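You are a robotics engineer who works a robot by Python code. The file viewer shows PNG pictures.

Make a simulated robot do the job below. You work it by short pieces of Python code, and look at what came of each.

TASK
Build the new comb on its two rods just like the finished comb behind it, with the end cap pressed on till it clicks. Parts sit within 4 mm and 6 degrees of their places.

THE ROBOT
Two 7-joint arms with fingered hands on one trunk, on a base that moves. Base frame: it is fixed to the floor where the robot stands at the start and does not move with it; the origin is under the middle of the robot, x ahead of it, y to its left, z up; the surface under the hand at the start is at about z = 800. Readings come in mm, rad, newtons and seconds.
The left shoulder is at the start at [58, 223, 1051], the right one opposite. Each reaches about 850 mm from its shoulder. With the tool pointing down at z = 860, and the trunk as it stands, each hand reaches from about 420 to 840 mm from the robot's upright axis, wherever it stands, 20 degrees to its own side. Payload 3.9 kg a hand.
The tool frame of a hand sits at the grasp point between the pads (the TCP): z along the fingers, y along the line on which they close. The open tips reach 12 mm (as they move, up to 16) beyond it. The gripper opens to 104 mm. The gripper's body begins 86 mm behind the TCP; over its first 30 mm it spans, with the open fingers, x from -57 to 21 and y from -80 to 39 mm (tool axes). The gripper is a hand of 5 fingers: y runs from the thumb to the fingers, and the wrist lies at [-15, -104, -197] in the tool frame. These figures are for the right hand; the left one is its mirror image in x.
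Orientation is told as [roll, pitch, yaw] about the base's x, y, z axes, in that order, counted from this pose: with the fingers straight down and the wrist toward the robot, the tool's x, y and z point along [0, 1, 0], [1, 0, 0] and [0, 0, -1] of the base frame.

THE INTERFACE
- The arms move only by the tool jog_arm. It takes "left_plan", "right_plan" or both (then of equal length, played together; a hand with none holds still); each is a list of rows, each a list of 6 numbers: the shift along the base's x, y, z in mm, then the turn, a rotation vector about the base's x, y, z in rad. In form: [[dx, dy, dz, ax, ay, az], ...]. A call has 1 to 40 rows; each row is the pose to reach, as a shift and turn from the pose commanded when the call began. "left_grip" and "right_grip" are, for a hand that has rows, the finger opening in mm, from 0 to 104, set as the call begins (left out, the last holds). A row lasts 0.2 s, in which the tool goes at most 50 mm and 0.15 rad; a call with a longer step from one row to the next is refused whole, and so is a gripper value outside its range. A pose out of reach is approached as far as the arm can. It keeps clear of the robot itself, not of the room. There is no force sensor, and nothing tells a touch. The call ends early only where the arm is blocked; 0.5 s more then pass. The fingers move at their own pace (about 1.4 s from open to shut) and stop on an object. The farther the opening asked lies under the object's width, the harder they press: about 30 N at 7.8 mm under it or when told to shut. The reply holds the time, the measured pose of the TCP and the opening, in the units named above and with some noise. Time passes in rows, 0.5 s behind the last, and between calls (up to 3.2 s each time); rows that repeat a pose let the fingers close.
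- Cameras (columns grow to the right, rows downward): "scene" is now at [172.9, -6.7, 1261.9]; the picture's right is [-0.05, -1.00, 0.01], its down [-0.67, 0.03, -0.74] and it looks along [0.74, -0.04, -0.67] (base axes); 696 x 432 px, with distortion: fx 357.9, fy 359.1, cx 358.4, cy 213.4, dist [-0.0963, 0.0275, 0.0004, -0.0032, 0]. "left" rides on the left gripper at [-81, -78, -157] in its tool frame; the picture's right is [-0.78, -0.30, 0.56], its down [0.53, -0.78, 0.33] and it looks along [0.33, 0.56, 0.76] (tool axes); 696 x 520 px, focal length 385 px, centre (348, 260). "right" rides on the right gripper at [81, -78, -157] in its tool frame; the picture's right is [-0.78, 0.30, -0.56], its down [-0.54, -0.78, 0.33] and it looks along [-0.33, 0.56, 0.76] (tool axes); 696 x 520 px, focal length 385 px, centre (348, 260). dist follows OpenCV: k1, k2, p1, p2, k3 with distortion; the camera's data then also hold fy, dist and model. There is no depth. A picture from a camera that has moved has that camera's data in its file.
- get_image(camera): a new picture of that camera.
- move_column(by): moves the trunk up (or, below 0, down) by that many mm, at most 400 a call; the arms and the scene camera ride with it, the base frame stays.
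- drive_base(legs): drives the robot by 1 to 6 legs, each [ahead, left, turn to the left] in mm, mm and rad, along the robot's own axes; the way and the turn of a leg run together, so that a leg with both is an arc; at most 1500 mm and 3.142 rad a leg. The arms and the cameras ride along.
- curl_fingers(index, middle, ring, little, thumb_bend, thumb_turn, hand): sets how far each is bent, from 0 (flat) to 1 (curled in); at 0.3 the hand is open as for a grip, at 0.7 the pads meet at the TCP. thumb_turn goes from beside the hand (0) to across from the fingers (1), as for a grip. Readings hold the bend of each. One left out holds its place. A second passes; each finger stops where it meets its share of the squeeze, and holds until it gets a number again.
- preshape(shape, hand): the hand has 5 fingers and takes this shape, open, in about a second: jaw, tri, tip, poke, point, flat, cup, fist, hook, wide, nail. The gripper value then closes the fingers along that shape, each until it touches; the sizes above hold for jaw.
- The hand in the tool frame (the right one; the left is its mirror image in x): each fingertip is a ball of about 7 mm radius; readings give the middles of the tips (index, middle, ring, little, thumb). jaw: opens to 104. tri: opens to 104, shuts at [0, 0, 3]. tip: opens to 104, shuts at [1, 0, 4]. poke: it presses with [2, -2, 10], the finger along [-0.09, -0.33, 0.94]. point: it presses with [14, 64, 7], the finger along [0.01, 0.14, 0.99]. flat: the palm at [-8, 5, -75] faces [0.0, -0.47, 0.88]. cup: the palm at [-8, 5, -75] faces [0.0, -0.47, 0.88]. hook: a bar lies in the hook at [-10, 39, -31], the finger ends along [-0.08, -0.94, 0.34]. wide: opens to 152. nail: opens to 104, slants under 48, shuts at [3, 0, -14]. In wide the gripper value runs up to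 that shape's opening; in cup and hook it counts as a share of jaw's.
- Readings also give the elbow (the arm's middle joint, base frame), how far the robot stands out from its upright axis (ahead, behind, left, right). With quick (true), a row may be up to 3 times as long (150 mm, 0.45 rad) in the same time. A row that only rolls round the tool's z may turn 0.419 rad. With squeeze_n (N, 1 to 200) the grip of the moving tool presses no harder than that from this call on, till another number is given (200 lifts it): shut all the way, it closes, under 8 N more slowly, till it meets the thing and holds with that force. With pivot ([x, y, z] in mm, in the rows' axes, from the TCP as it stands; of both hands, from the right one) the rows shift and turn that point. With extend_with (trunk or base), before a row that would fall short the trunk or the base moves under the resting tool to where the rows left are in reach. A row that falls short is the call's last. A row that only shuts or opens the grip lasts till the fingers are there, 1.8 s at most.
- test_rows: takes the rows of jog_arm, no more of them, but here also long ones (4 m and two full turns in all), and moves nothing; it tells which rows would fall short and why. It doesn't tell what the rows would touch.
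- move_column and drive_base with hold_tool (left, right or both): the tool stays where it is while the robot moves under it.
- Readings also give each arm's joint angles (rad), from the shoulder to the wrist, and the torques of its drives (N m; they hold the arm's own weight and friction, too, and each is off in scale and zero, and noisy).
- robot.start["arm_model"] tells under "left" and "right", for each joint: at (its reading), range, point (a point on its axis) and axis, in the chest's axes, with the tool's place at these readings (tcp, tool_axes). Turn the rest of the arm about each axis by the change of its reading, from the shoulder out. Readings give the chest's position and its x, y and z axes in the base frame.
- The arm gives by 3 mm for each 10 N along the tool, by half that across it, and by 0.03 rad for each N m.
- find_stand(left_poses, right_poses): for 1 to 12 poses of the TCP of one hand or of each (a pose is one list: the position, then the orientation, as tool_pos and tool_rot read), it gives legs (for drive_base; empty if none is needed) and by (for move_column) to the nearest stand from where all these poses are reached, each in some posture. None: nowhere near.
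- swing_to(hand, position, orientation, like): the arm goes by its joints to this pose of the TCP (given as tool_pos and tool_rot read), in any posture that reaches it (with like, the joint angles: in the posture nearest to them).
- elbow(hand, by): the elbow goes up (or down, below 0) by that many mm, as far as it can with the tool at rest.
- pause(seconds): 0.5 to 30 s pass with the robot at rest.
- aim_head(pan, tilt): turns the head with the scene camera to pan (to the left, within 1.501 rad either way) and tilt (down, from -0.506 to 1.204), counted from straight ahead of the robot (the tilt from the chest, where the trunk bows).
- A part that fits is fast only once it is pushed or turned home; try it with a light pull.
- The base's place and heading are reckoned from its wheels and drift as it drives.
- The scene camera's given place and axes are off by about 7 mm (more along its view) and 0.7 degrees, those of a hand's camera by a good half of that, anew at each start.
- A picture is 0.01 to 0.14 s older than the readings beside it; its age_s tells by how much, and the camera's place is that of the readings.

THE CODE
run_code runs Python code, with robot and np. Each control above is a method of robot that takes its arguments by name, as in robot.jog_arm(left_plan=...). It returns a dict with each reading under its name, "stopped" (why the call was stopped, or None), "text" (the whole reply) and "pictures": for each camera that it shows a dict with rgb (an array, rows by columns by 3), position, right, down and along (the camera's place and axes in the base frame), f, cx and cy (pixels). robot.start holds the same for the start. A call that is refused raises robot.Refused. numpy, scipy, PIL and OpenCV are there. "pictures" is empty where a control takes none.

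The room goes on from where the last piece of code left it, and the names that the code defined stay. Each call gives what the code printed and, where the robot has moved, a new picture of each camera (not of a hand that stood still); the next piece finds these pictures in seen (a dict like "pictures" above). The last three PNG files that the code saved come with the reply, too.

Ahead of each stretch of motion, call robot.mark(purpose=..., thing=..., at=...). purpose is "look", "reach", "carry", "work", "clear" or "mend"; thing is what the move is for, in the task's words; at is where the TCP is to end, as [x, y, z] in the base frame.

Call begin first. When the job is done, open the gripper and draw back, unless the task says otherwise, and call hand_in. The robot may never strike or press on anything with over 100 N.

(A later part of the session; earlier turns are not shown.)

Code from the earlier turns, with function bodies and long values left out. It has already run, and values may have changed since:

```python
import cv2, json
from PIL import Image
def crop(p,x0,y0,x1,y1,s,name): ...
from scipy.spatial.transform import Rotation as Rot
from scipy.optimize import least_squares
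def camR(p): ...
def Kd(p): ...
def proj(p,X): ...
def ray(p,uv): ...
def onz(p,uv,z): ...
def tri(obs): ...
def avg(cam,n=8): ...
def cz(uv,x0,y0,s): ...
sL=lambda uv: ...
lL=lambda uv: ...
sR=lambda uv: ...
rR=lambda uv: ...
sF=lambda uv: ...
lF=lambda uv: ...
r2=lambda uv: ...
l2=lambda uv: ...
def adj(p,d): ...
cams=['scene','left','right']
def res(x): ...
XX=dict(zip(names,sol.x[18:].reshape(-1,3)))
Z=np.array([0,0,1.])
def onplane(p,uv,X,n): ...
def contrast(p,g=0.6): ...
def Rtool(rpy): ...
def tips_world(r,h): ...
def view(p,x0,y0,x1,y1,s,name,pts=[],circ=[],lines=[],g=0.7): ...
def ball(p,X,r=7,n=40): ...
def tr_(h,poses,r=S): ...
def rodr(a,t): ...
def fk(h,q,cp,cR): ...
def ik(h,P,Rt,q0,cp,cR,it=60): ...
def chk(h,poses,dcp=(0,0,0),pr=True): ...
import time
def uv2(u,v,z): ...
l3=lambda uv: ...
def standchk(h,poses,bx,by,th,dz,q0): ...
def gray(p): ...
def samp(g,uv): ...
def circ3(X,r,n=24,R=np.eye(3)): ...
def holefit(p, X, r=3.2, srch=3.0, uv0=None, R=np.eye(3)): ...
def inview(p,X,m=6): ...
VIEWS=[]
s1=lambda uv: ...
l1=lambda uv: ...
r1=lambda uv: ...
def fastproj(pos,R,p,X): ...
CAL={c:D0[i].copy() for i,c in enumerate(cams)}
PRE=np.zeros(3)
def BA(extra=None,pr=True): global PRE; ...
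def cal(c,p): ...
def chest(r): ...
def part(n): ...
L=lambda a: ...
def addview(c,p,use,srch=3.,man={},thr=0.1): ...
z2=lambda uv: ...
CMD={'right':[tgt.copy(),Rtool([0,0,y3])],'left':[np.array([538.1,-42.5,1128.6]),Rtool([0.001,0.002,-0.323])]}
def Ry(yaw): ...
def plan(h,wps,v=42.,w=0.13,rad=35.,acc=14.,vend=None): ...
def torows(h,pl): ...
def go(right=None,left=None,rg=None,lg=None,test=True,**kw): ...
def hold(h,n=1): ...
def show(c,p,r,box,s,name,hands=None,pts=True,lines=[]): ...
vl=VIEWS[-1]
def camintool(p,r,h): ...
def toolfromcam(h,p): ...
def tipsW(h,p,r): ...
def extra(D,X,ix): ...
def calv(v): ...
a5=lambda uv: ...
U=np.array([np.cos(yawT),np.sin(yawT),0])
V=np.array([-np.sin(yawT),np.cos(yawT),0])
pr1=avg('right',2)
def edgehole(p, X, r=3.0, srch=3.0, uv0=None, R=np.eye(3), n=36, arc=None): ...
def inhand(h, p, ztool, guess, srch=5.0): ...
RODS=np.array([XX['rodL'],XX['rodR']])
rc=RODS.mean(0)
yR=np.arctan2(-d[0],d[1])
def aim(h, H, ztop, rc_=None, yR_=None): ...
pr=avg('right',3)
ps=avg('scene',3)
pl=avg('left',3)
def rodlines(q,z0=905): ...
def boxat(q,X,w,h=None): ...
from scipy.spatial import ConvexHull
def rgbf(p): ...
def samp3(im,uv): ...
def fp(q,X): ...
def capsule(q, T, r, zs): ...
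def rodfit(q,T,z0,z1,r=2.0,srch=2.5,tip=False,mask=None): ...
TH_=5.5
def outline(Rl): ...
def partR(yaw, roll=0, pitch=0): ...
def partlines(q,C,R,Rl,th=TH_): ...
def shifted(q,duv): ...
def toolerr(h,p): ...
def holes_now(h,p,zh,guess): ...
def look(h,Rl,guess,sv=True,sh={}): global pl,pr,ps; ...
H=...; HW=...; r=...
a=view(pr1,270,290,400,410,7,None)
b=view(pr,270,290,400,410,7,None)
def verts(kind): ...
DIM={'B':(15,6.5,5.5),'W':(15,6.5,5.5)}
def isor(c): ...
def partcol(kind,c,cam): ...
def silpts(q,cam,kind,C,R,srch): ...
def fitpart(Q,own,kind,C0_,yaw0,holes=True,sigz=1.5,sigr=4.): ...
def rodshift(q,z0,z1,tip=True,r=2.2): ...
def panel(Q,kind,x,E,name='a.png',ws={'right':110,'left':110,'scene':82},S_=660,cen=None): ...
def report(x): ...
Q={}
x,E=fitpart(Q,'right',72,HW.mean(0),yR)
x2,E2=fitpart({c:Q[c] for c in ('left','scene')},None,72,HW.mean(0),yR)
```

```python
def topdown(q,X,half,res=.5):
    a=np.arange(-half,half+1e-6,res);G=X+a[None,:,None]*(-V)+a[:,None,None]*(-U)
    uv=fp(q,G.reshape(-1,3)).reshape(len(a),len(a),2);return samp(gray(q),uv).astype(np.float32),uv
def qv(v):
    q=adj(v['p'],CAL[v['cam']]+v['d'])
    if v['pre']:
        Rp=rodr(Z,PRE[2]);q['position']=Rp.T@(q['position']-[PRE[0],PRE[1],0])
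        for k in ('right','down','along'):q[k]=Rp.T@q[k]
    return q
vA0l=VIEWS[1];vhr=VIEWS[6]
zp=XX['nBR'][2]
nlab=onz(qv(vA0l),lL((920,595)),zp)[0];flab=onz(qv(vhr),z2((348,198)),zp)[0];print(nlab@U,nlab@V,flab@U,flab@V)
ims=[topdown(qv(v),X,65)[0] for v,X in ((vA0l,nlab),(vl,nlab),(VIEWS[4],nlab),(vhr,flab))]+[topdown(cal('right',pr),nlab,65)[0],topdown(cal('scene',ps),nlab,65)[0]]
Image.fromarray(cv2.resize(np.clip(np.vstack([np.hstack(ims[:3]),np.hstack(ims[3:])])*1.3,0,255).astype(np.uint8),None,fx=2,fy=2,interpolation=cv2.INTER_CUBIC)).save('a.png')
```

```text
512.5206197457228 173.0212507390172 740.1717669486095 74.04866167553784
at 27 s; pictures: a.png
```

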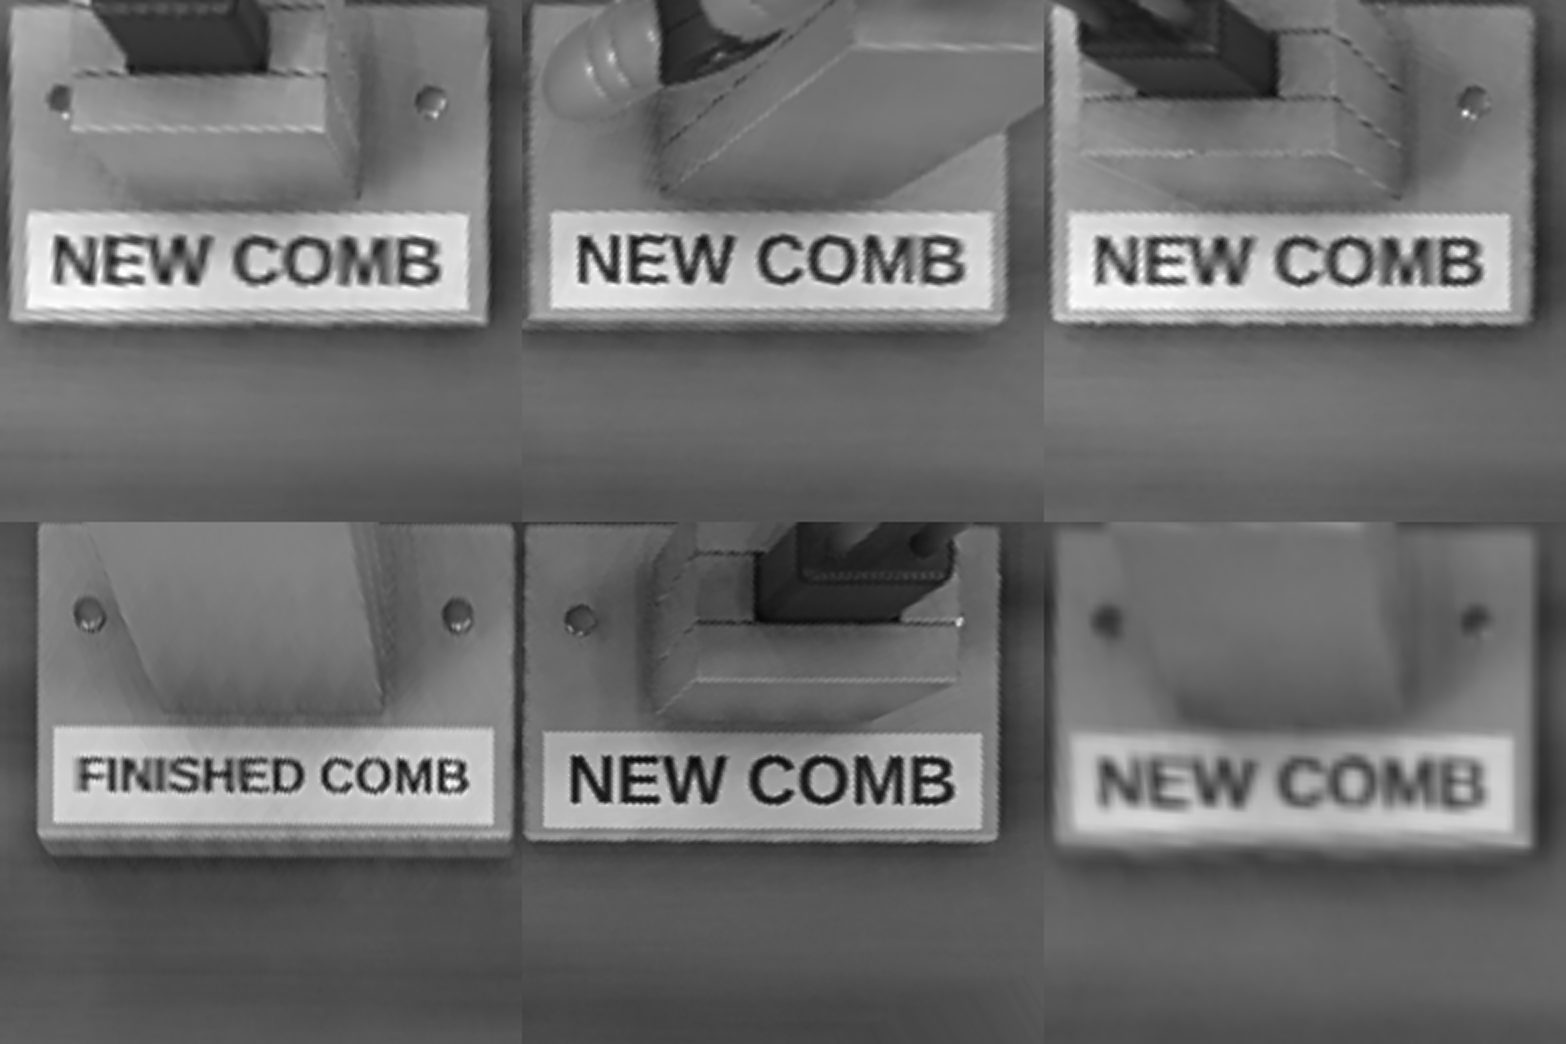

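```python
PAT={}
def mkpat(n,X,q,half):
    XX[n]=X.copy();PAT[n]=(cv2.GaussianBlur(topdown(q,X,half)[0],(0,0),1.0),half)
nl=nlab+3.3*V+0*U;fl=flab-3*V-1*U
for i,o in enumerate((43,14,-14,-43)):
    mkpat(f'nl{i}',nl+o*V,qv(vl),14);mkpat(f'fl{i}',fl+o*V,qv(vhr),14)
def patfit(q,n,m=4):
    T,half=PAT[n];X=XX[n];I,uv=topdown(q,X,half+m);h,w=q['rgb'].shape[:2]
    if not inview(q,X) or uv.min()<0 or uv[...,0].max()>w-1 or uv[...,1].max()>h-1:return None,0
    S_=cv2.matchTemplate(cv2.GaussianBlur(I,(0,0),1.0),T,cv2.TM_CCOEFF_NORMED);i,j=np.unravel_index(S_.argmax(),S_.shape)
    if min(i,j)==0 or max(i,j)==len(S_)-1:return None,0
    f=lambda a,b,c:.5*(a-c)/(a-2*b+c)
    di=(i+f(*S_[i-1:i+2,j]))*.5-m;dj=(j+f(*S_[i,j-1:j+2]))*.5-m
    return fp(q,X-di*U-dj*V)[0],S_.max()
GONE={'T3'}
def observe(q,c,rods=None,srch=2.5,gone=None):
    o={};gone=GONE if gone is None else gone
    for n in PAT:
        uv,s=patfit(q,n)
        if s>(.7 if c=='scene' else .8):o[n]=uv
    im=rgbf(q)
    for n in XX:
        if len(n)==3 and n[0] in 'TWB' and n[:2] not in gone and inview(q,XX[n],8):
            if c=='scene' and n[0]=='B':continue
            ring=samp3(im,fp(q,circ3(XX[n],4.6,12)))
            if partcol(n[0] if n[0]!='T' else 40,ring,c).mean()<(.8 if n[0]!='W' else .5):continue
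            big=385/np.linalg.norm(XX[n]-q['position'])>.95
            if n[0]=='B' and not big:continue
            uv,s=(edgehole(q,XX[n],3.,srch) if big else holefit(q,XX[n],3.2,srch))
            if s>(.3 if big else .08):o[n]=uv
    ln=[]
    if rods:
        for k,T in zip(('rodL','rodR'),RODS):
            f=rodfit(q,T,rods[0],rods[1],2.2,srch)
            if f['sc']>.4:ln+=[(k,rods[0],f['uv0'],f['n']),(k,rods[1],f['uv1'],f['n'])]
    return o,ln
for c,p in (('right',pr),('left',pl),('scene',ps)):
    VIEWS.append(dict(cam=c,p=p,obs={},pre=False,d=np.zeros(6)))
RZ={0:(915,1010),1:(925,1010),3:(915,1010),4:(925,1010),8:(935,1012),9:(915,1010),10:(915,990),11:(935,1005),12:(915,1005)}
for i,v in enumerate(VIEWS):
    o,ln=observe(qv(v),v['cam'],RZ.get(i),gone=set() if i<10 else GONE)
    v['obs'].update(o);v['ln']=ln;print(i,v['cam'],sorted(o),len(ln))
# rod tip clicks: keep only the side views for height
```

```text
0 scene ['T0a', 'T0b', 'T1a', 'T1b', 'T2a', 'T2b', 'T3a', 'T3b', 'T4a', 'T4b', 'T5a', 'T5b', 'T6a', 'T6b', 'T7a', 'T7b', 'T8a', 'T8b', 'T9a', 'T9b', 'W1a', 'W1b', 'W2a', 'W2b', 'W3a', 'W3b', 'fl0', 'fl1', 'fl3', 'nl0', 'nl1', 'nl2', 'nl3'] 4
1 left ['T8a', 'T9a', 'T9b', 'W1a', 'W1b', 'W2a', 'W2b', 'W3a', 'W3b', 'fl0', 'fl1', 'fl2', 'fl3', 'nl0', 'nl1', 'nl2', 'nl3'] 4
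2 right ['T0a', 'T0b', 'T1a', 'T1b', 'T2a', 'T2b', 'T3a', 'T3b', 'T4a', 'T4b', 'T5a', 'T5b', 'T6a', 'T6b', 'T7a', 'T7b', 'T8a', 'T8b', 'T9a', 'T9b', 'fl0', 'fl1', 'fl2', 'fl3'] 0
3 scene ['T0a', 'T0b', 'T1a', 'T1b', 'T2a', 'T2b', 'T3a', 'T3b', 'T4a', 'T4b', 'T5a', 'T5b', 'T6a', 'T6b', 'T7a', 'T7b', 'T8a', 'T8b', 'T9a', 'T9b', 'W1a', 'W1b', 'W2a', 'W2b', 'W3a', 'W3b', 'fl0', 'fl1', 'fl2', 'fl3', 'nl0', 'nl1', 'nl2', 'nl3'] 4
4 left ['T1a', 'T2a', 'T2b', 'T3a', 'T3b', 'T4a', 'T4b', 'T5a', 'T5b', 'T6a', 'T6b', 'T7a', 'T7b', 'T8a', 'T8b', 'T9a', 'T9b', 'fl0', 'fl1', 'fl2', 'fl3', 'nl0', 'nl1', 'nl2', 'nl3'] 4
5 right ['T0a', 'T0b', 'T1a', 'T1b', 'T2a', 'T2b', 'T3a', 'T3b', 'T4a', 'T4b', 'T5a', 'T5b', 'T6a', 'T6b', 'T7a', 'T7b', 'T8a', 'T8b', 'T9a', 'T9b', 'fl3'] 0
6 right ['T1a', 'T1b', 'T2a', 'T2b', 'T3a', 'T3b', 'T4a', 'T4b', 'T5a', 'T5b', 'T6a', 'T6b', 'T7a', 'T7b', 'T8a', 'T8b', 'T9a', 'T9b', 'fl0', 'fl1', 'fl2', 'fl3'] 0
7 right ['T1a', 'T1b', 'T2a', 'T2b', 'T3a', 'T4a', 'T5a', 'T6a', 'T6b', 'T7a', 'T7b', 'T8a', 'T8b', 'T9a', 'T9b', 'fl2', 'fl3'] 0
8 left ['B1a', 'B1b', 'B2a', 'B2b', 'B3a', 'B3b', 'B6a', 'B6b', 'T0a', 'T0b', 'T1a', 'T1b', 'T2a', 'T2b', 'T3a', 'T3b', 'T4a', 'T4b', 'T5a', 'T5b', 'T6a', 'T6b', 'T9a', 'T9b', 'W1b', 'W2a', 'W2b', 'W3b', 'nl0', 'nl1', 'nl2', 'nl3'] 4
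9 scene ['T0a', 'T0b', 'T1a', 'T1b', 'T2a', 'T2b', 'T3a', 'T4a', 'T6a', 'T6b', 'W1b', 'W2a', 'W2b', 'W3a', 'W3b', 'fl0', 'fl1', 'fl2', 'fl3', 'nl0', 'nl1', 'nl2', 'nl3'] 4
10 right ['B4a', 'B4b', 'B5b', 'T2a', 'T2b', 'W1a', 'W1b', 'fl0', 'nl0', 'nl1', 'nl2', 'nl3'] 4
11 left ['B1a', 'B1b', 'B2a', 'B2b', 'B3a', 'B3b', 'B6a', 'B6b', 'T0a', 'T0b', 'T1a', 'T1b', 'T2a', 'T2b', 'T4a', 'T4b', 'T5a', 'T5b', 'T6a', 'T6b', 'T9a', 'T9b', 'W1b', 'W2a', 'W2b', 'nl0', 'nl1', 'nl2', 'nl3'] 4
12 scene ['T0a', 'T0b', 'T1a', 'T1b', 'T2a', 'T2b', 'T4a', 'T4b', 'T5a', 'T5b', 'T6a', 'T6b', 'T7a', 'T7b', 'T8a', 'T8b', 'T9a', 'T9b', 'W1b', 'W2a', 'W2b', 'W3a', 'W3b', 'fl0', 'fl1', 'fl2', 'fl3', 'nl0', 'nl1', 'nl2', 'nl3'] 4
at 27 s; pictures: none, as the robot has not moved
```

```python
def sigof(n,c): return 0.2 if n[:2] in('nl','fl') else (0.25 if (len(n)==3 and n[0] in 'TWB') else (0.8 if n[:3]=='rod' else 0.6))
def BA2(pr=True):
    global PRE,RODS,rc,yR
    nm=sorted({n for v in VIEWS for n in v['obs']});ix={n:i for i,n in enumerate(nm)};nv=len(VIEWS)
    gs=[[n for n in nm if n[0]=='T' and len(n)==3],[n for n in nm if n[0] in 'WB' and len(n)==3],['mFL','mFR','mBR','mBL','tBR','tBL','tFR'],['nFL','nBR','nBL','fbFL','fbFR','fbBR'],['rodL','rodR'],['nsR','fsL','fsR'],list(PAT)]
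    gs=[[ix[n] for n in g] for g in gs]
    prs=np.array([(ix[n],ix[n[:-1]+'b']) for n in nm if n[-1]=='a' and n[:-1]+'b' in ix]+[(ix['rodL'],ix['rodR'])])
    for v in VIEWS:
        v['R']=camR(v['p']);v['idx']=[ix[n] for n in v['obs']];v['uv']=np.array(list(v['obs'].values()));v.setdefault('d',np.zeros(6));v.setdefault('ln',[])
        v['sig']=np.array([[sigof(n,v['cam'])] for n in v['obs']])
    def res(x,det=False):
        D=x[:18].reshape(3,6);pre=x[18:21];dv=x[21:21+6*nv].reshape(-1,6);X=x[21+6*nv:].reshape(-1,3);r=[]
        Xp=X@rodr(Z,pre[2]).T+[pre[0],pre[1],0]
        for v,e in zip(VIEWS,dv):
            d=D[cams.index(v['cam'])]+e;R=v['R']@Rot.from_rotvec(d[3:]).as_matrix();pos=v['p']['position']+v['R']@d[:3];W=Xp if v['pre'] else X
            a=(fastproj(pos,R,v['p'],W[v['idx']])-v['uv']);r.append((a/v['sig']).ravel());b=[]
            if v['ln']:
                P=np.array([[*W[ix[k]][:2],z] for k,z,_,_ in v['ln']]);b=((fastproj(pos,R,v['p'],P)-[l[2] for l in v['ln']])*[l[3] for l in v['ln']]).sum(1);r.append(b/.3)
            if det:print(v['cam'],len(a),'rms %.2f'%np.sqrt(np.median(a**2)),'rods',np.round(b,2),'d',e[:3],np.degrees(e[3:]))
            r.append(e/(np.array([.4,.4,.4,.0012,.0012,.0012]) if v['cam']=='scene' else np.array([.8,.8,.8,.003,.003,.003])))
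        for ci,c in enumerate(cams):
            s=1 if c=='scene' else .55
            r.append(D[ci]/(np.array([4.5,4.5,9,.008,.008,.008])*s))
        for g in gs: r.append((X[g,2]-X[g,2].mean())/0.1)
        r.append((np.linalg.norm(X[prs[:,0]]-X[prs[:,1]],axis=1)-16)/0.1)
        r.append([(X[ix['rodL']]-X[ix['rodR']])@U/0.06])
        r.append(pre/np.array([10,10,.02]));r.append(extra(D,X,ix))
        return np.concatenate(r)
    x0=np.r_[np.ravel([CAL[c] for c in cams]),PRE,np.ravel([v['d'] for v in VIEWS]),np.ravel([XX[n] for n in nm])]
    s=least_squares(res,x0,loss='soft_l1',f_scale=1.,x_scale='jac',max_nfev=20);x=s.x
    for i,c in enumerate(cams):CAL[c]=x[6*i:6*i+6]
    PRE=x[18:21]
    for v,e in zip(VIEWS,x[21:21+6*nv].reshape(-1,6)):v['d']=e
    for n,X in zip(nm,x[21+6*nv:].reshape(-1,3)):XX[n]=X
    RODS=np.array([XX['rodL'],XX['rodR']]);rc=RODS.mean(0);d=RODS[0]-RODS[1];yR=np.arctan2(-d[0],d[1])
    if pr:
        res(x,True)
        for c in cams:print(c,CAL[c][:3],np.degrees(CAL[c][3:]))
        print(RODS,np.degrees(yR),XX['T2a'],XX['W2a'],XX['nl0'])
t=time.time();BA2();BA2(False);print(time.time()-t)
def register(c,p,rods=None,pr=True):
    q=cal(c,p);d=np.zeros(6);R=camR(p)
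    for srch in (3.,1.5):
        o,ln=observe(q,c,rods,srch);nm=list(o);X=np.array([XX[n] for n in nm]).reshape(-1,3);uv=np.array([o[n] for n in nm]).reshape(-1,2);sg=np.array([sigof(n,c) for n in nm])[:,None]
        P=np.array([[*XX[k][:2],z] for k,z,_,_ in ln])
        def res(e):
            dd=CAL[c]+e;Rr=R@Rot.from_rotvec(dd[3:]).as_matrix();pos=p['position']+R@dd[:3];r=[((fastproj(pos,Rr,p,X)-uv)/sg).ravel()]
            if ln:r.append(((fastproj(pos,Rr,p,P)-[l[2] for l in ln])*[l[3] for l in ln]).sum(1)/(.5 if c=='scene' else .3))
            r.append(e/(np.array([.4,.4,.4,.0012,.0012,.0012]) if c=='scene' else np.array([.8,.8,.8,.003,.003,.003])));return np.concatenate(r)
        s=least_squares(res,d,loss='cauchy',f_scale=1.5,x_scale=[1,1,1,.003,.003,.003]);d=s.x;q=adj(p,CAL[c]+d)
    q['calibrated']=1;q['d']=d
    if pr:print(' reg',c,len(o),len(ln),'med %.2f'%np.median(np.abs(s.fun[:-6])) if len(s.fun)>6 else '','d',d[:3],np.degrees(d[3:]),'rods',s.fun[2*len(o):-6])
    return q
Q={c:register(c,p,z) for c,p,z in (('right',pr,(915,990)),('left',pl,(935,1005)),('scene',ps,(915,1005)))}
x,E=fitpart(Q,'right',72,x[:3],yR);report(x);panel(Q,72,x,E,ws={'right':150,'left':140,'scene':130})
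for cs,own in ((('right','left'),'right'),(('right','scene'),'right'),(('left','scene'),None)):
    x2,E2=fitpart({c:Q[c] for c in cs},own,72,x[:3],yR);report(x2)
```

```text
scene 55 rms 0.08 rods [-0.54  0.6   0.31 -0.16] d [ 0.02 -0.04  0.06] [ 0.03 -0.01 -0.  ]
left 49 rms 0.07 rods [-0.06  0.1  -0.02  0.14] d [-0.03  0.33  0.19] [-0.02 -0.04  0.04]
right 35 rms 0.06 rods [] d [0.04 0.23 0.06] [-0.07  0.04 -0.02]
scene 50 rms 0.07 rods [-0.73  0.08 -0.3   0.16] d [-0.06 -0.05  0.01] [-0.   -0.01 -0.01]
left 38 rms 0.05 rods [ 0.03  0.2   0.14 -0.06] d [-0.07 -0.28  0.44] [-0.03 -0.01  0.03]
right 27 rms 0.05 rods [] d [ 0.26  0.29 -0.02] [ 0.   -0.04 -0.04]
right 28 rms 0.05 rods [] d [-0.01  0.06  0.05] [-0.01  0.    0.03]
right 17 rms 0.05 rods [] d [0.05 0.48 0.22] [-0.05  0.07 -0.01]
left 38 rms 0.08 rods [ 0.71 -0.05 -0.35  0.09] d [ 0.13  0.28 -0.08] [-0.08  0.14 -0.07]
scene 23 rms 0.06 rods [-0.6   0.55 -0.37  0.49] d [ 0.03 -0.04 -0.11] [ 0.   -0.01  0.01]
right 12 rms 0.07 rods [ 0.    0.1   0.07 -0.77] d [ 1.24 -0.07 -0.46] [-0.12  0.05 -0.08]
left 29 rms 0.05 rods [ 0.5  -0.12  0.06  0.43] d [ 0.24  0.12 -0.1 ] [-0.1   0.12 -0.06]
scene 31 rms 0.06 rods [-0.12 -0.15 -0.31  0.09] d [-0.11  0.02  0.05] [ 0.   -0.    0.01]
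scene [ -7.89   1.24 -17.64] [-0.63  0.33  0.4 ]
left [1.47 1.62 0.25] [ 0.08  0.14 -0.13]
right [ 3.13 -5.3   6.1 ] [-0.06 -0.03 -0.37]
[[ 577.29   23.03 1015.71]
 [ 572.78    7.66 1015.72]] -16.33191936117293 [ 500.34 -213.94  821.79] [662.34 206.29 821.24] [553.26  67.13 810.44]
15.681342840194702
 reg right 12 4 med 0.35 d [ 1.07  0.08 -0.57] [-0.09  0.08 -0.08] rods [-0.01 -0.43 -2.38  0.43]
 reg left 30 4 med 0.36 d [ 0.21  0.12 -0.07] [-0.09  0.12 -0.06] rods [ 0.95 -0.26  1.19 -0.02]
 reg scene 31 4 med 0.36 d [-0.05 -0.03  0.02] [-0. -0.  0.] rods [-0.36 -0.22 -0.51  0.05]
 part: underside off u 0.77 v -0.39, top z 1023.9, yaw -0.36 roll -1.7 pitch 0.4 grow [0.23 0.08 0.04]
 part: underside off u 0.78 v -0.39, top z 1024.0, yaw -0.37 roll -2.2 pitch 0.4 grow [0.24 0.04]
 part: underside off u 0.98 v -0.41, top z 1023.7, yaw -0.14 roll -2.1 pitch 0.2 grow [0.21 0.04]
 part: underside off u 0.46 v -0.51, top z 1024.0, yaw -0.13 roll -1.4 pitch 0.3 grow [0.11 0.04]
at 27 s; pictures: a.png
```

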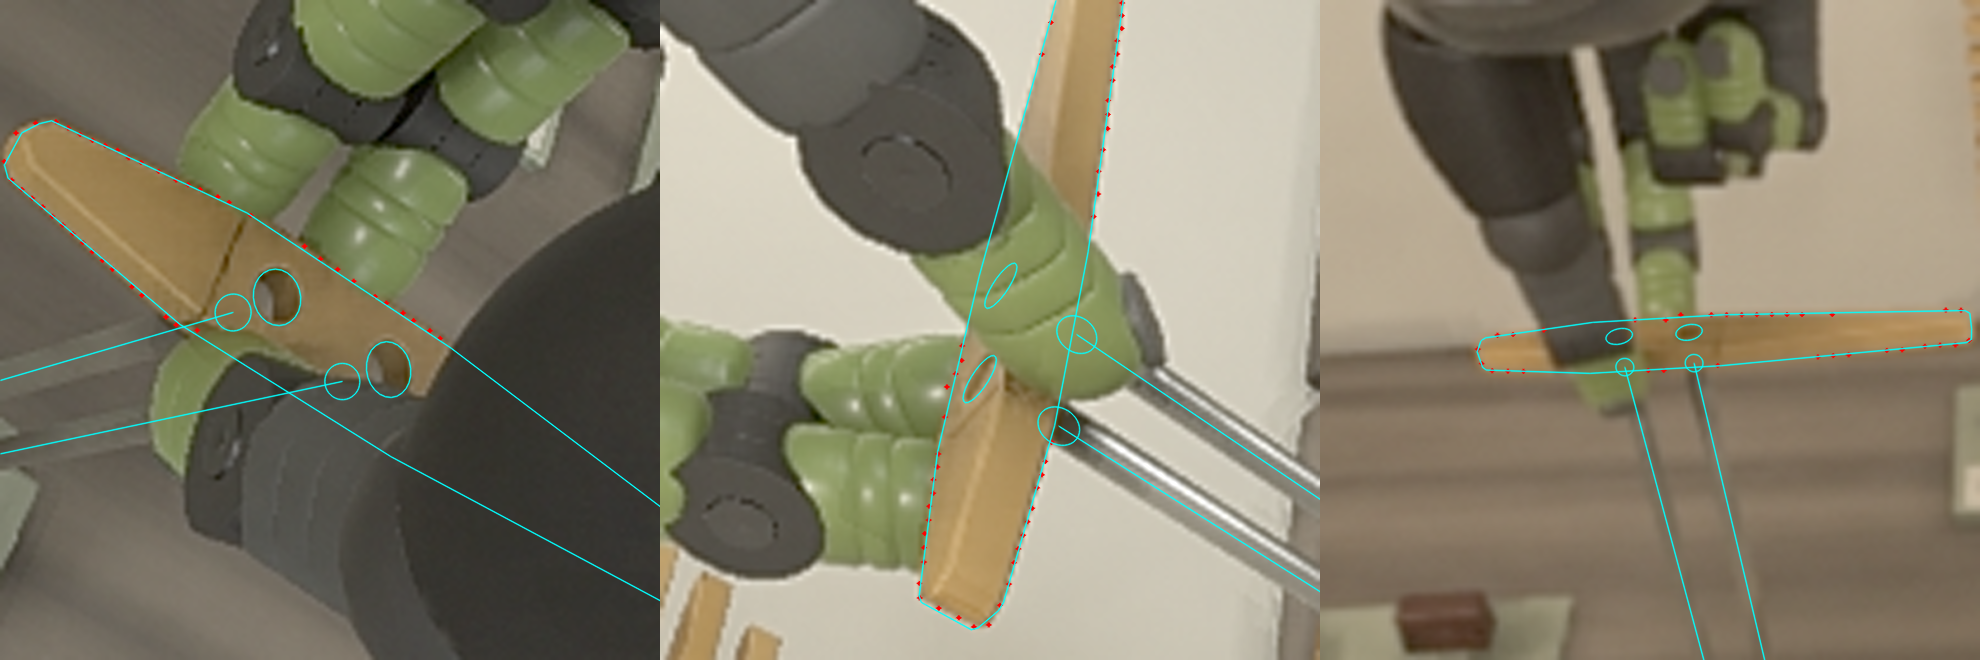

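```python
RZ_={'right':(915,990),'left':(935,1005),'scene':(915,1005)}
def measure(h,kind,Cg,use=('right','left','scene'),rz=None,yaw0=None,name='a.png',holes=True,**kw):
    global Q,PIC
    rz=rz or RZ_;PIC={c:avg(c,2) for c in use};Q={c:register(c,PIC[c],rz.get(c)) for c in use}
    x,E=fitpart(Q,h,kind,Cg,yR if yaw0 is None else yaw0,holes=holes,**kw);e=report(x)
    P,R=toolfromcam(h,PIC[h]);Rc=camR(Q[h]);Rq=Rc@camR(cal(h,PIC[h])).T
    Pt=Q[h]['position']+Rq@(P-cal(h,PIC[h])['position']);Rt=Rq@R
    et=Pt-CMD[h][0];print(' tool true-cmd uvz',np.array([et@U,et@V,et[2]]),'reported',np.array([(P-CMD[h][0])@a for a in (U,V,Z)]),'part in tool',Rt.T@(x[:3]-Pt),{c:len(E[c][0]) for c in E})
    panel(Q,kind,x,E,name,ws={'right':130,'left':130,'scene':(130 if not isinstance(kind,str) else 70)})
    return x,e
robot.mark(purpose="carry",thing="tooth 1 (longest) onto the rods",at=[575,23,975])
P0_=CMD['right'][0]-0.75*U+0.4*V;Rn=CMD['right'][1]
r=go(right=[(P0_-[0,0,d],Rn) for d in (0.3,1.5,3,5,7.5,10)],test=False)
x,e=measure('right',72,x[:3]-[0,0,10]-0.75*U+0.4*V)
view(PIC['right'],270,290,400,410,8,'b.png');
```

```text
right rows 6 cmd [ 575.17   23.72 1014.23] err [-0.37  0.38 -0.93] rot err [-0.03  0.13  0.  ] gap 8.9 tips [[9.4, 11.4, 3.7], [-9.0, 11.8, 4.4], [0.6, -13.3, 3.0]]
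 reg right 11 4 med 0.41 d [ 0.62 -1.62  1.83] [-0.18  0.03 -0.09] rods [ 0.02  0.08 -1.14 -4.32]
 reg left 30 4 med 0.40 d [ 0.16  0.35 -0.1 ] [-0.06  0.14 -0.08] rods [ 0.48 -1.17 -1.84 -0.93]
 reg scene 30 4 med 0.24 d [ 0.08 -0.07 -0.18] [-0.   -0.01 -0.  ] rods [0.05 1.45 0.47 1.59]
 part: underside off u -0.51 v 0.06, top z 1013.2, yaw -0.59 roll -3.8 pitch 0.5 grow [ 0.45 -0.01  0.09]
 tool true-cmd uvz [ 1.97 -0.3  -0.66] reported [-0.02  0.25 -0.13] part in tool [-7.64 -0.84  0.33] {'right': 78, 'left': 100, 'scene': 63}
at 29 s; pictures: scene, right, a.png, b.png
```

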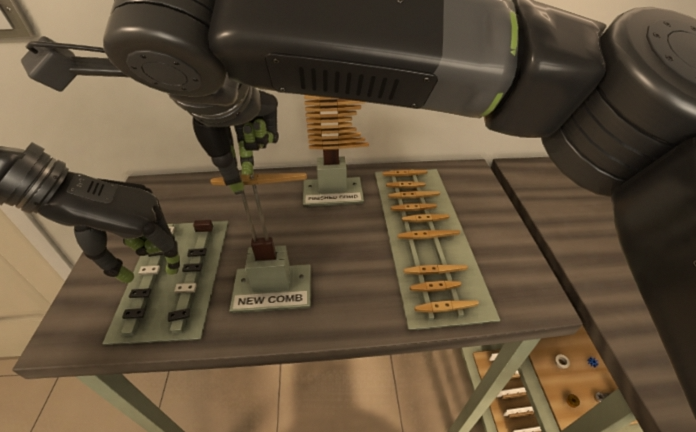

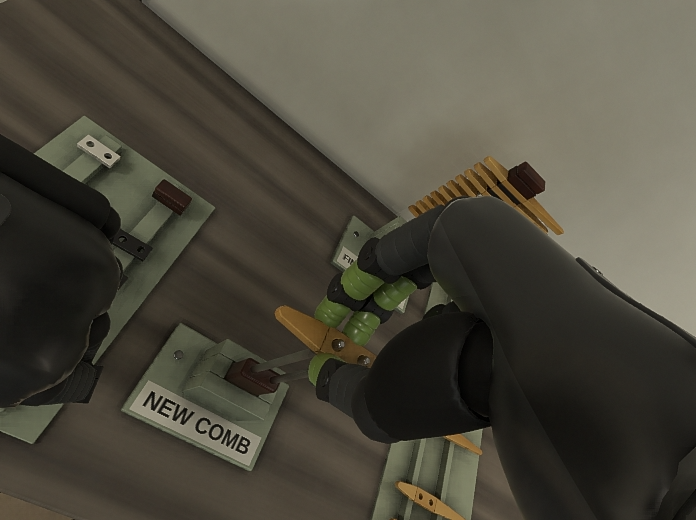

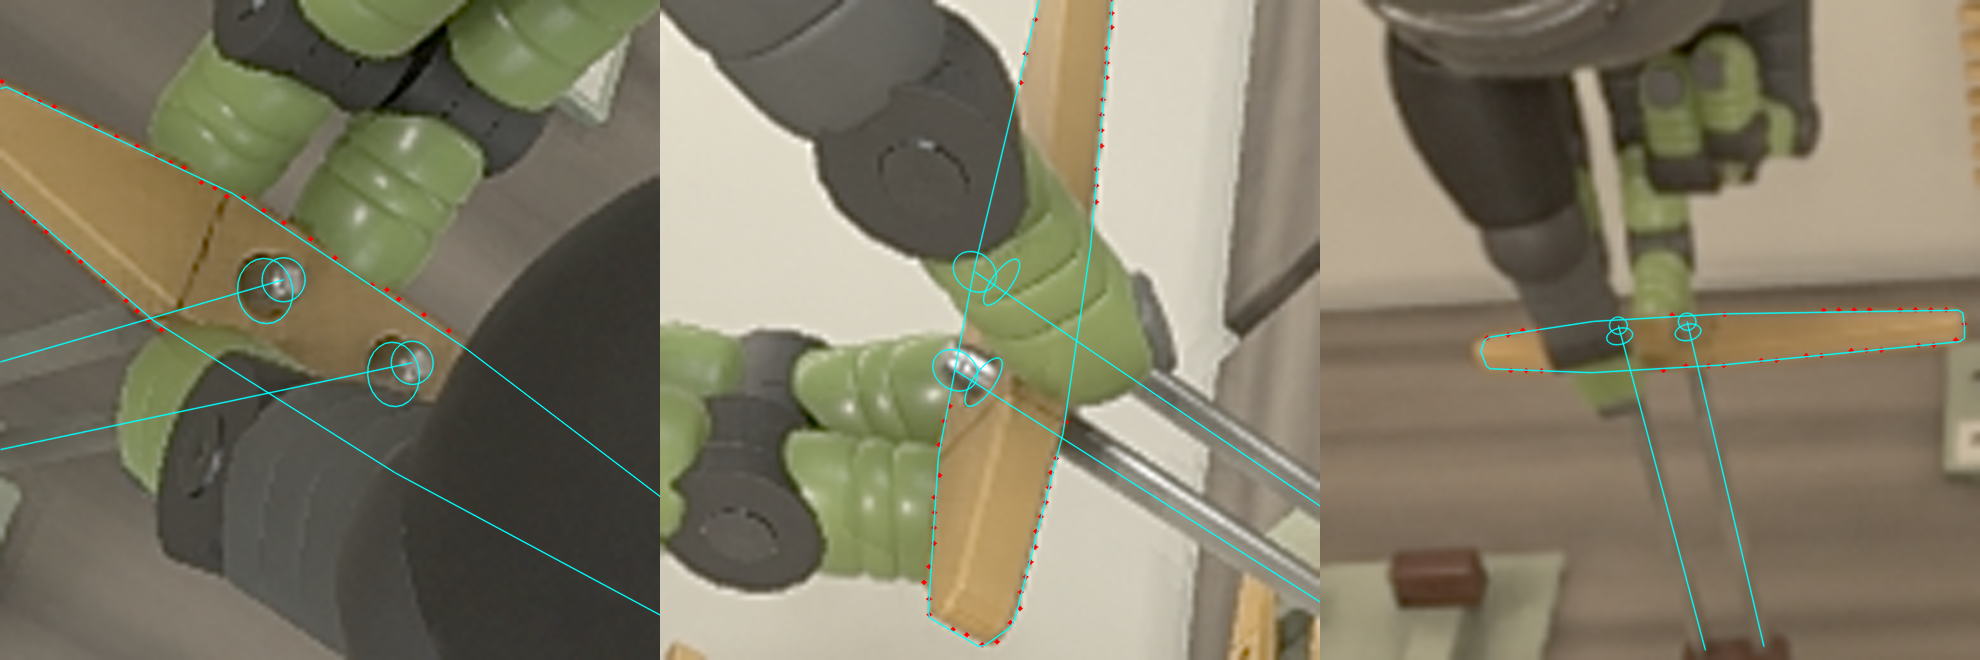

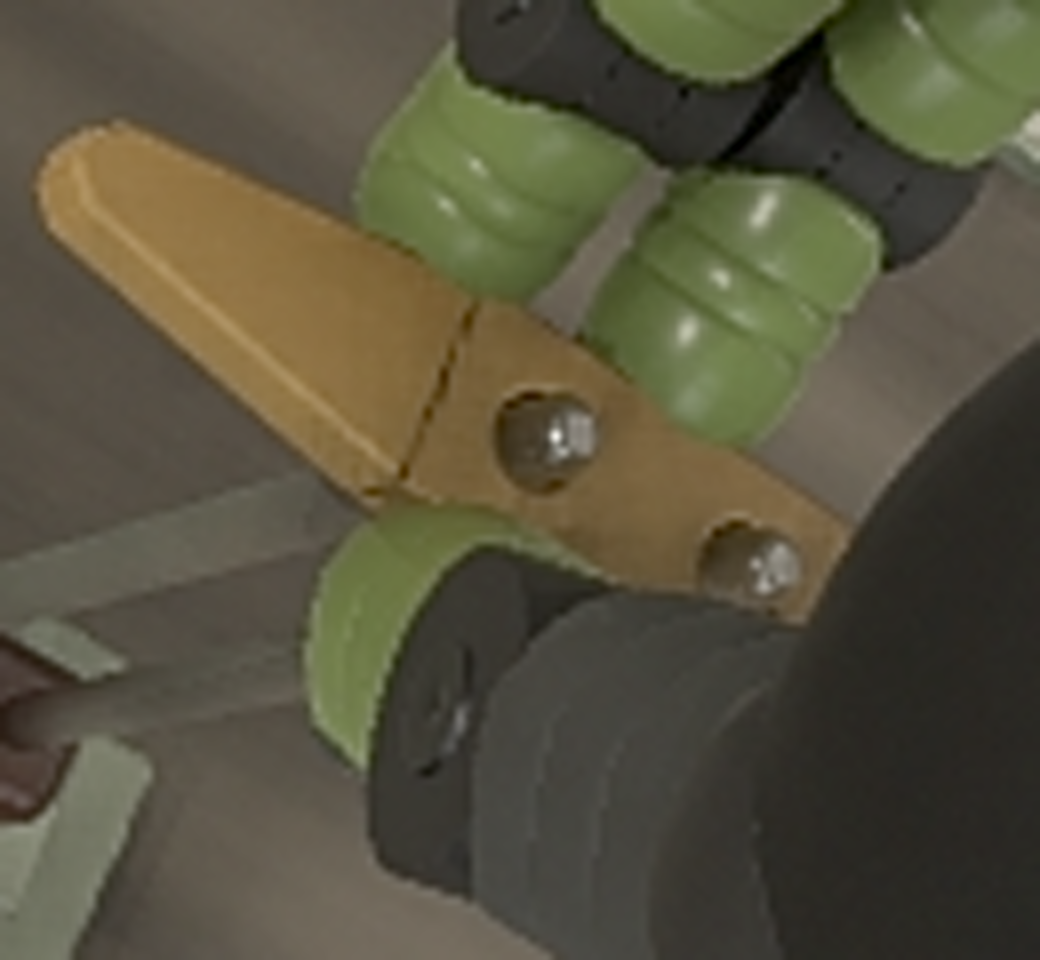

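```python
P0_=CMD['right'][0].copy();Rn=CMD['right'][1]
r=go(right=[(P0_-[0,0,d],Rn) for d in (4,10,16,19)],test=False)
p1=avg('left',1)
robot.mark(purpose="clear",thing="tooth 1 (longest)",at=L(P0_+[0,0,30]))
r=go(right=hold('right'),rg=19,test=False)
pl=avg('left',2);ps=avg('scene',2);pr=avg('right',2)
Image.fromarray(np.hstack([view(p1,40,20,340,260,3,None),view(pl,40,20,340,260,3,None)])).save('a.png')
view(ps,190,150,340,290,7,'b.png');view(pr,130,250,430,480,4,'c.png');
```

```text
right rows 4 cmd [575.17  23.72 995.23] err [ 1.03  0.18 -0.73] rot err [0.08 0.1  0.12] gap 7.4 tips [[9.4, 11.4, 3.7], [-9.0, 11.8, 4.4], [0.1, -13.4, 4.4]]
right rows 1 cmd [575.17  23.72 995.23] err [ 1.03  0.18 -0.73] rot err [-0.03  0.13  0.12] gap 19.6 tips [[9.2, 17.0, 4.0], [-9.3, 17.3, 3.7], [-0.6, -18.3, 3.3]]
at 31 s; pictures: scene, right, a.png, b.png, c.png
```

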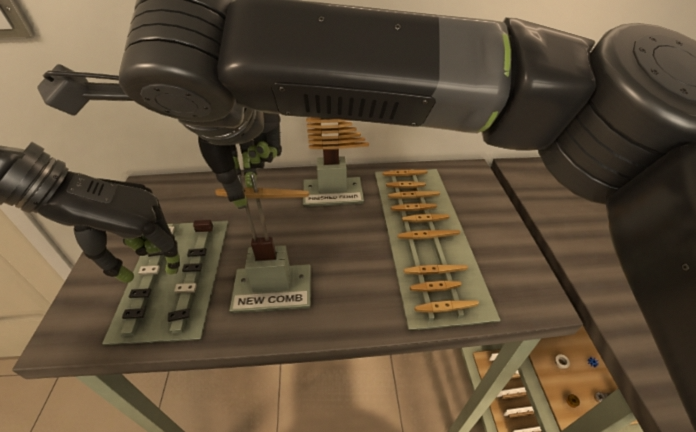

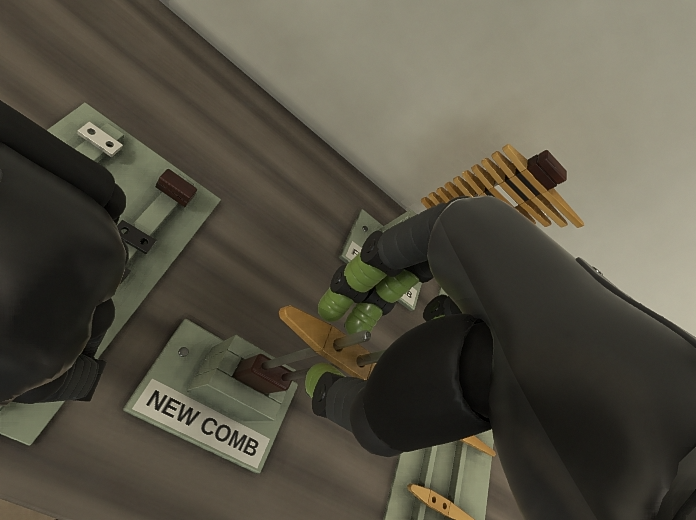

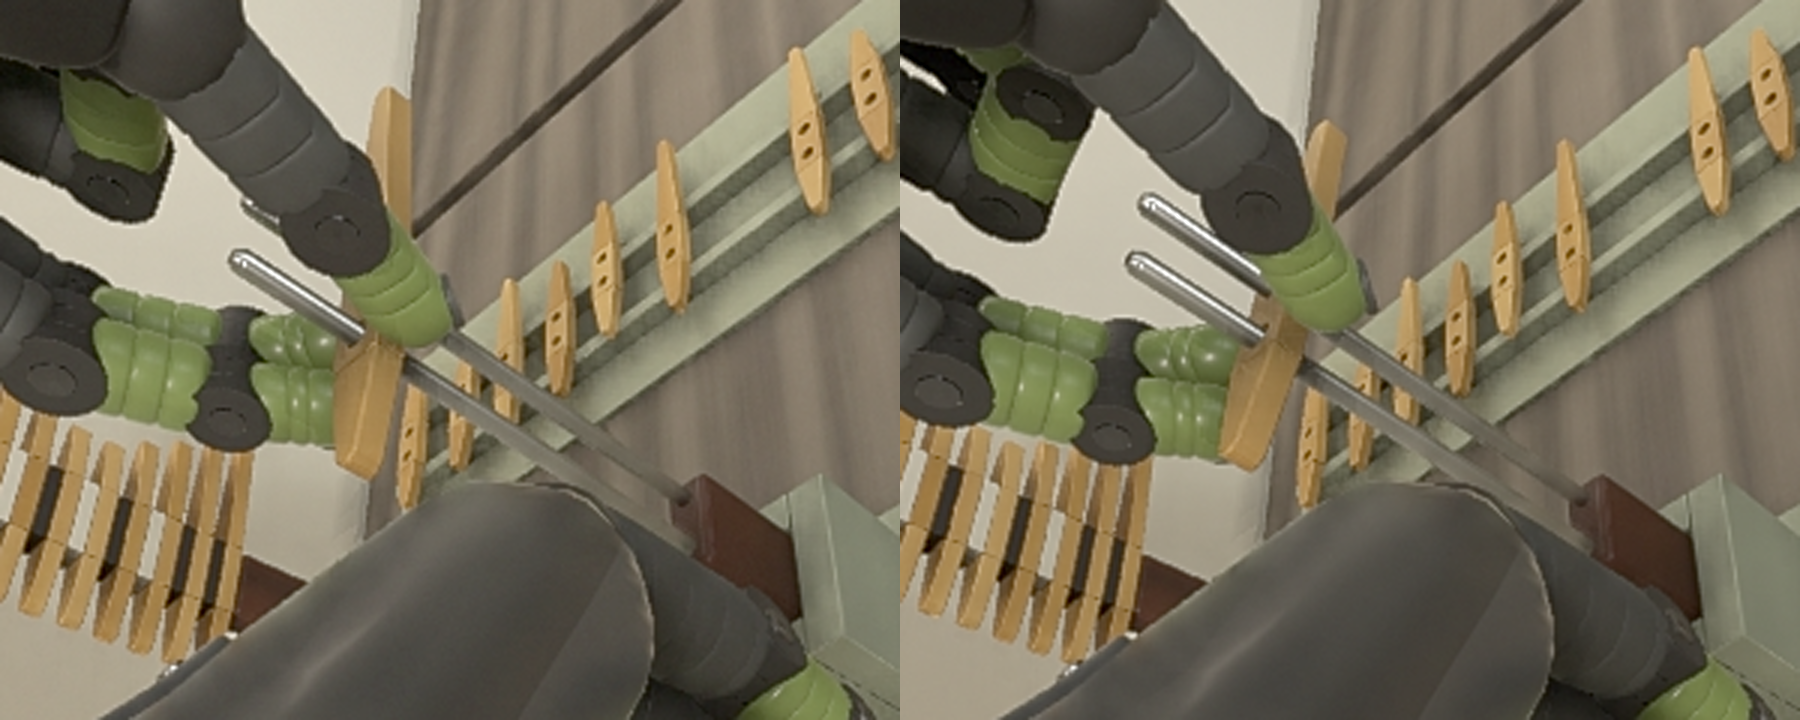

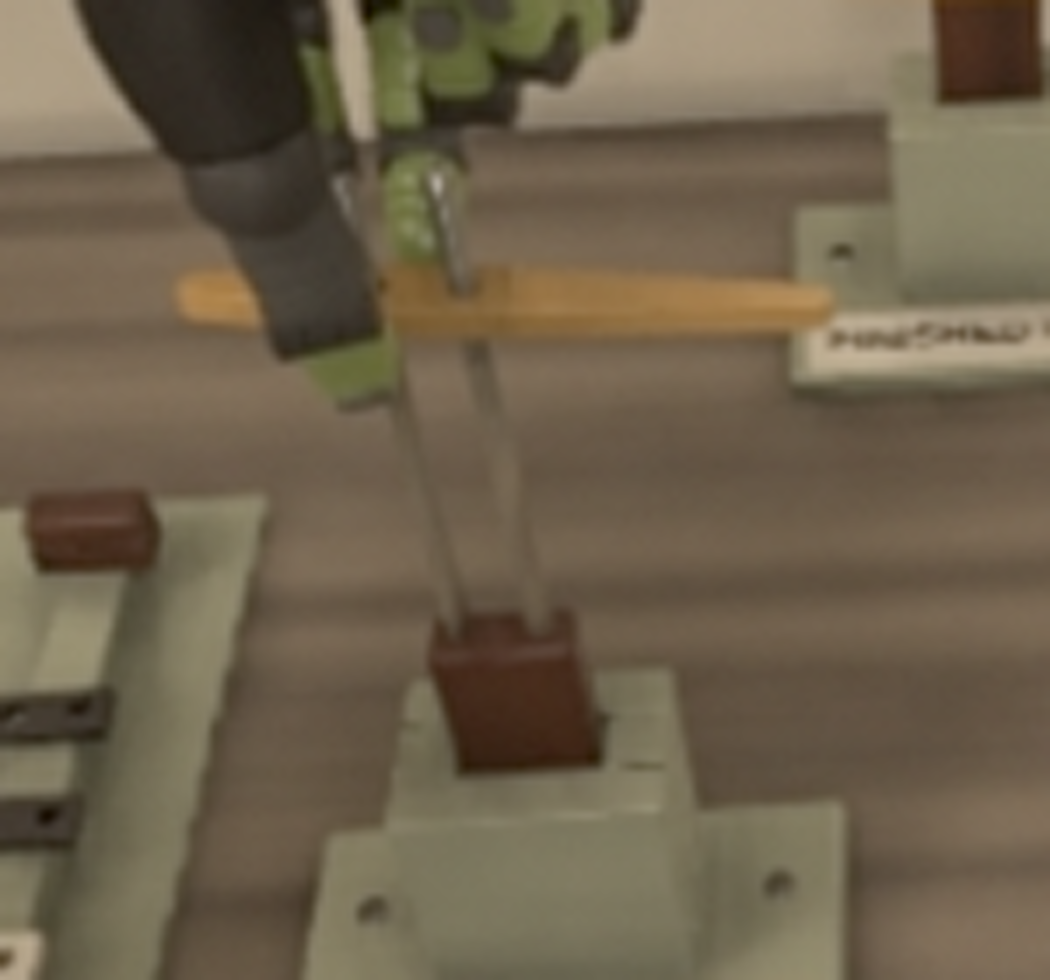

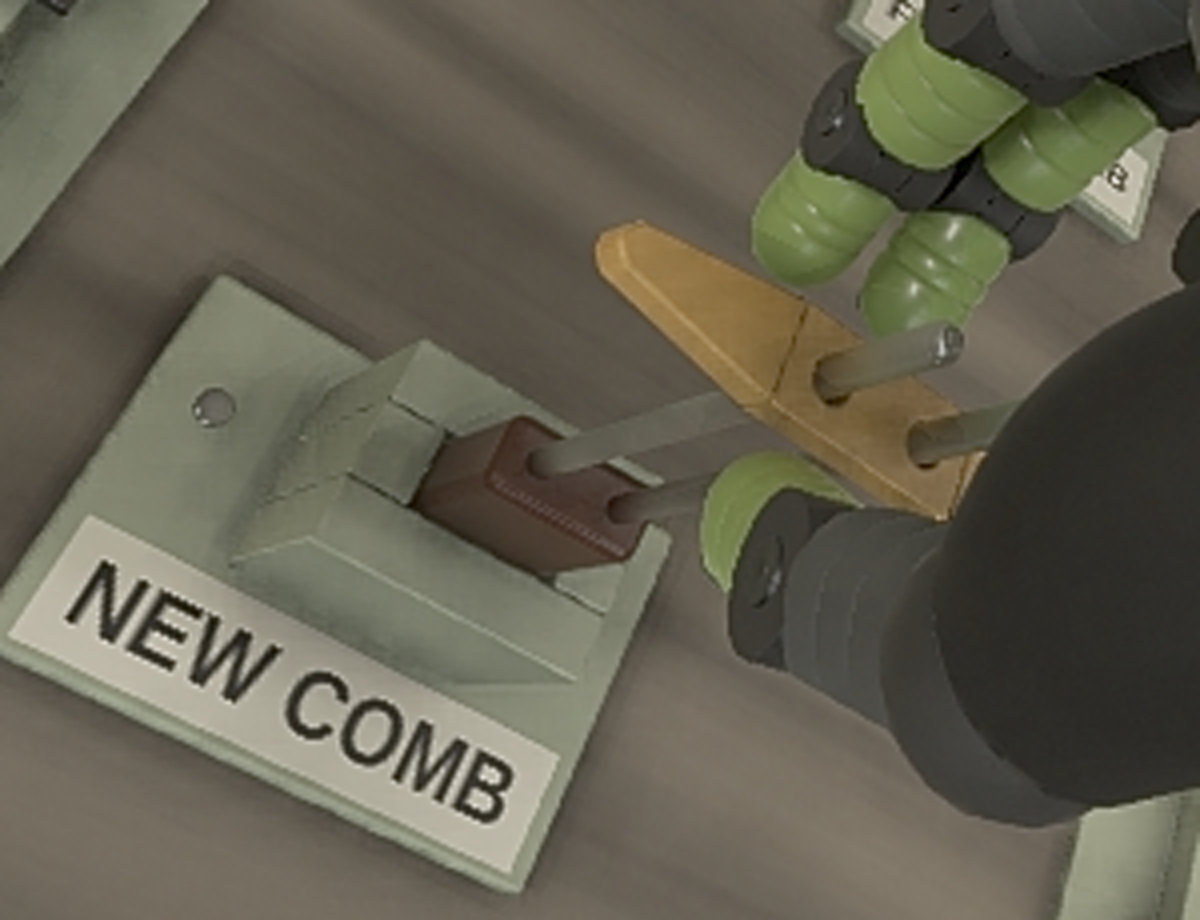

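```python
RZ2={'right':(915,975),'left':(935,985),'scene':(915,985)}
x,e=measure('right',72,np.r_[rc[:2],994.5],rz=RZ2,holes=False,sigz=3,sigr=8)
x,E=fitpart(Q,'right',72,x[:3],yR,holes=False,sigz=3,sigr=10);report(x);panel(Q,72,x,E,ws={'right':150,'left':160,'scene':130})
print(r['text'])
```

```text
reg right 13 4 med 0.46 d [2.18 0.3  1.61] [0.03 0.08 0.01] rods [ 0.37 -3.54  3.11  0.34]
 reg left 30 4 med 0.31 d [ 0.45 -0.04 -0.14] [-0.12  0.09 -0.03] rods [1.18 0.46 1.42 1.16]
 reg scene 30 4 med 0.31 d [-0.01 -0.03 -0.18] [-0.01 -0.01 -0.01] rods [-0.08 -1.34  0.06  0.2 ]
 part: underside off u -0.12 v -0.20, top z 992.3, yaw 0.94 roll -5.1 pitch -6.7 grow [ 0.39 -0.08  0.03]
 tool true-cmd uvz [ 1.5  -0.56 -1.03] reported [-0.06  1.93 -1.06] part in tool [-8.36 -0.12  1.88] {'right': 94, 'left': 92, 'scene': 77}
 part: underside off u -0.09 v -0.25, top z 992.3, yaw 0.97 roll -5.1 pitch -6.7 grow [ 0.4  -0.06  0.03]
time_s: 31.4
left_tool_pos: [553.6, 159.6, 920.5]
left_tool_rot: [-0.004, 0.001, -1.683]
left_finger_gap: 36.7
left_shape: tip
left_bend: [0.55, 0.93, 0.95, 0.96, 0.56, 1.0]
left_fingertips: [[0.1, 26.3, 3.7], [9.2, -4.3, -46.8], [24.8, -6.8, -55.0], [36.7, -8.1, -62.4], [-0.3, -27.2, 2.7]]
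left_joint angles: [1.386, 1.131, -0.888, 1.88, 1.918, -1.438, -0.618]
left_joint torques: [12.03, 2.6, 6.9, -2.01, 0.65, 0.66, 0.23]
left_elbow: [414.9, 488.3, 1008.7]
right_tool_pos: [576.2, 23.9, 994.5]
right_tool_rot: [-0.001, 0.002, -0.251]
right_finger_gap: 19.6
right_shape: tri
right_bend: [0.62, 0.62, 0.96, 0.97, 0.62, 1.0]
right_fingertips: [[9.2, 17.0, 4.0], [-9.3, 17.3, 3.7], [-25.2, -6.9, -57.0], [-36.7, -9.1, -63.8], [-0.6, -18.3, 3.3]]
right_joint angles: [2.086, -0.016, -1.51, 1.475, 1.271, -1.56, 1.419]
right_joint torques: [16.69, 2.52, 6.73, -1.78, -0.99, 0.09, 0.1]
right_elbow: [337.7, -238.9, 1159.9]
right joints allow a turn about the tool's z of: [0.873, -2.269]
trunk travel left (down, up): [-175.0, 216.0]
robot x, y, heading: [53.0, 63.0, -0.328]
stands out: [564.0, 424.0, 591.0, 276.0]
chest position: [76.2, 60.9, 1055.9]
chest axes: [[0.9339, -0.3141, -0.1708], [0.3184, 0.948, -0.0021], [0.1626, -0.0524, 0.9853]]
head pan, tilt: [-0.051, 0.565]
at 31 s; pictures: a.png
```

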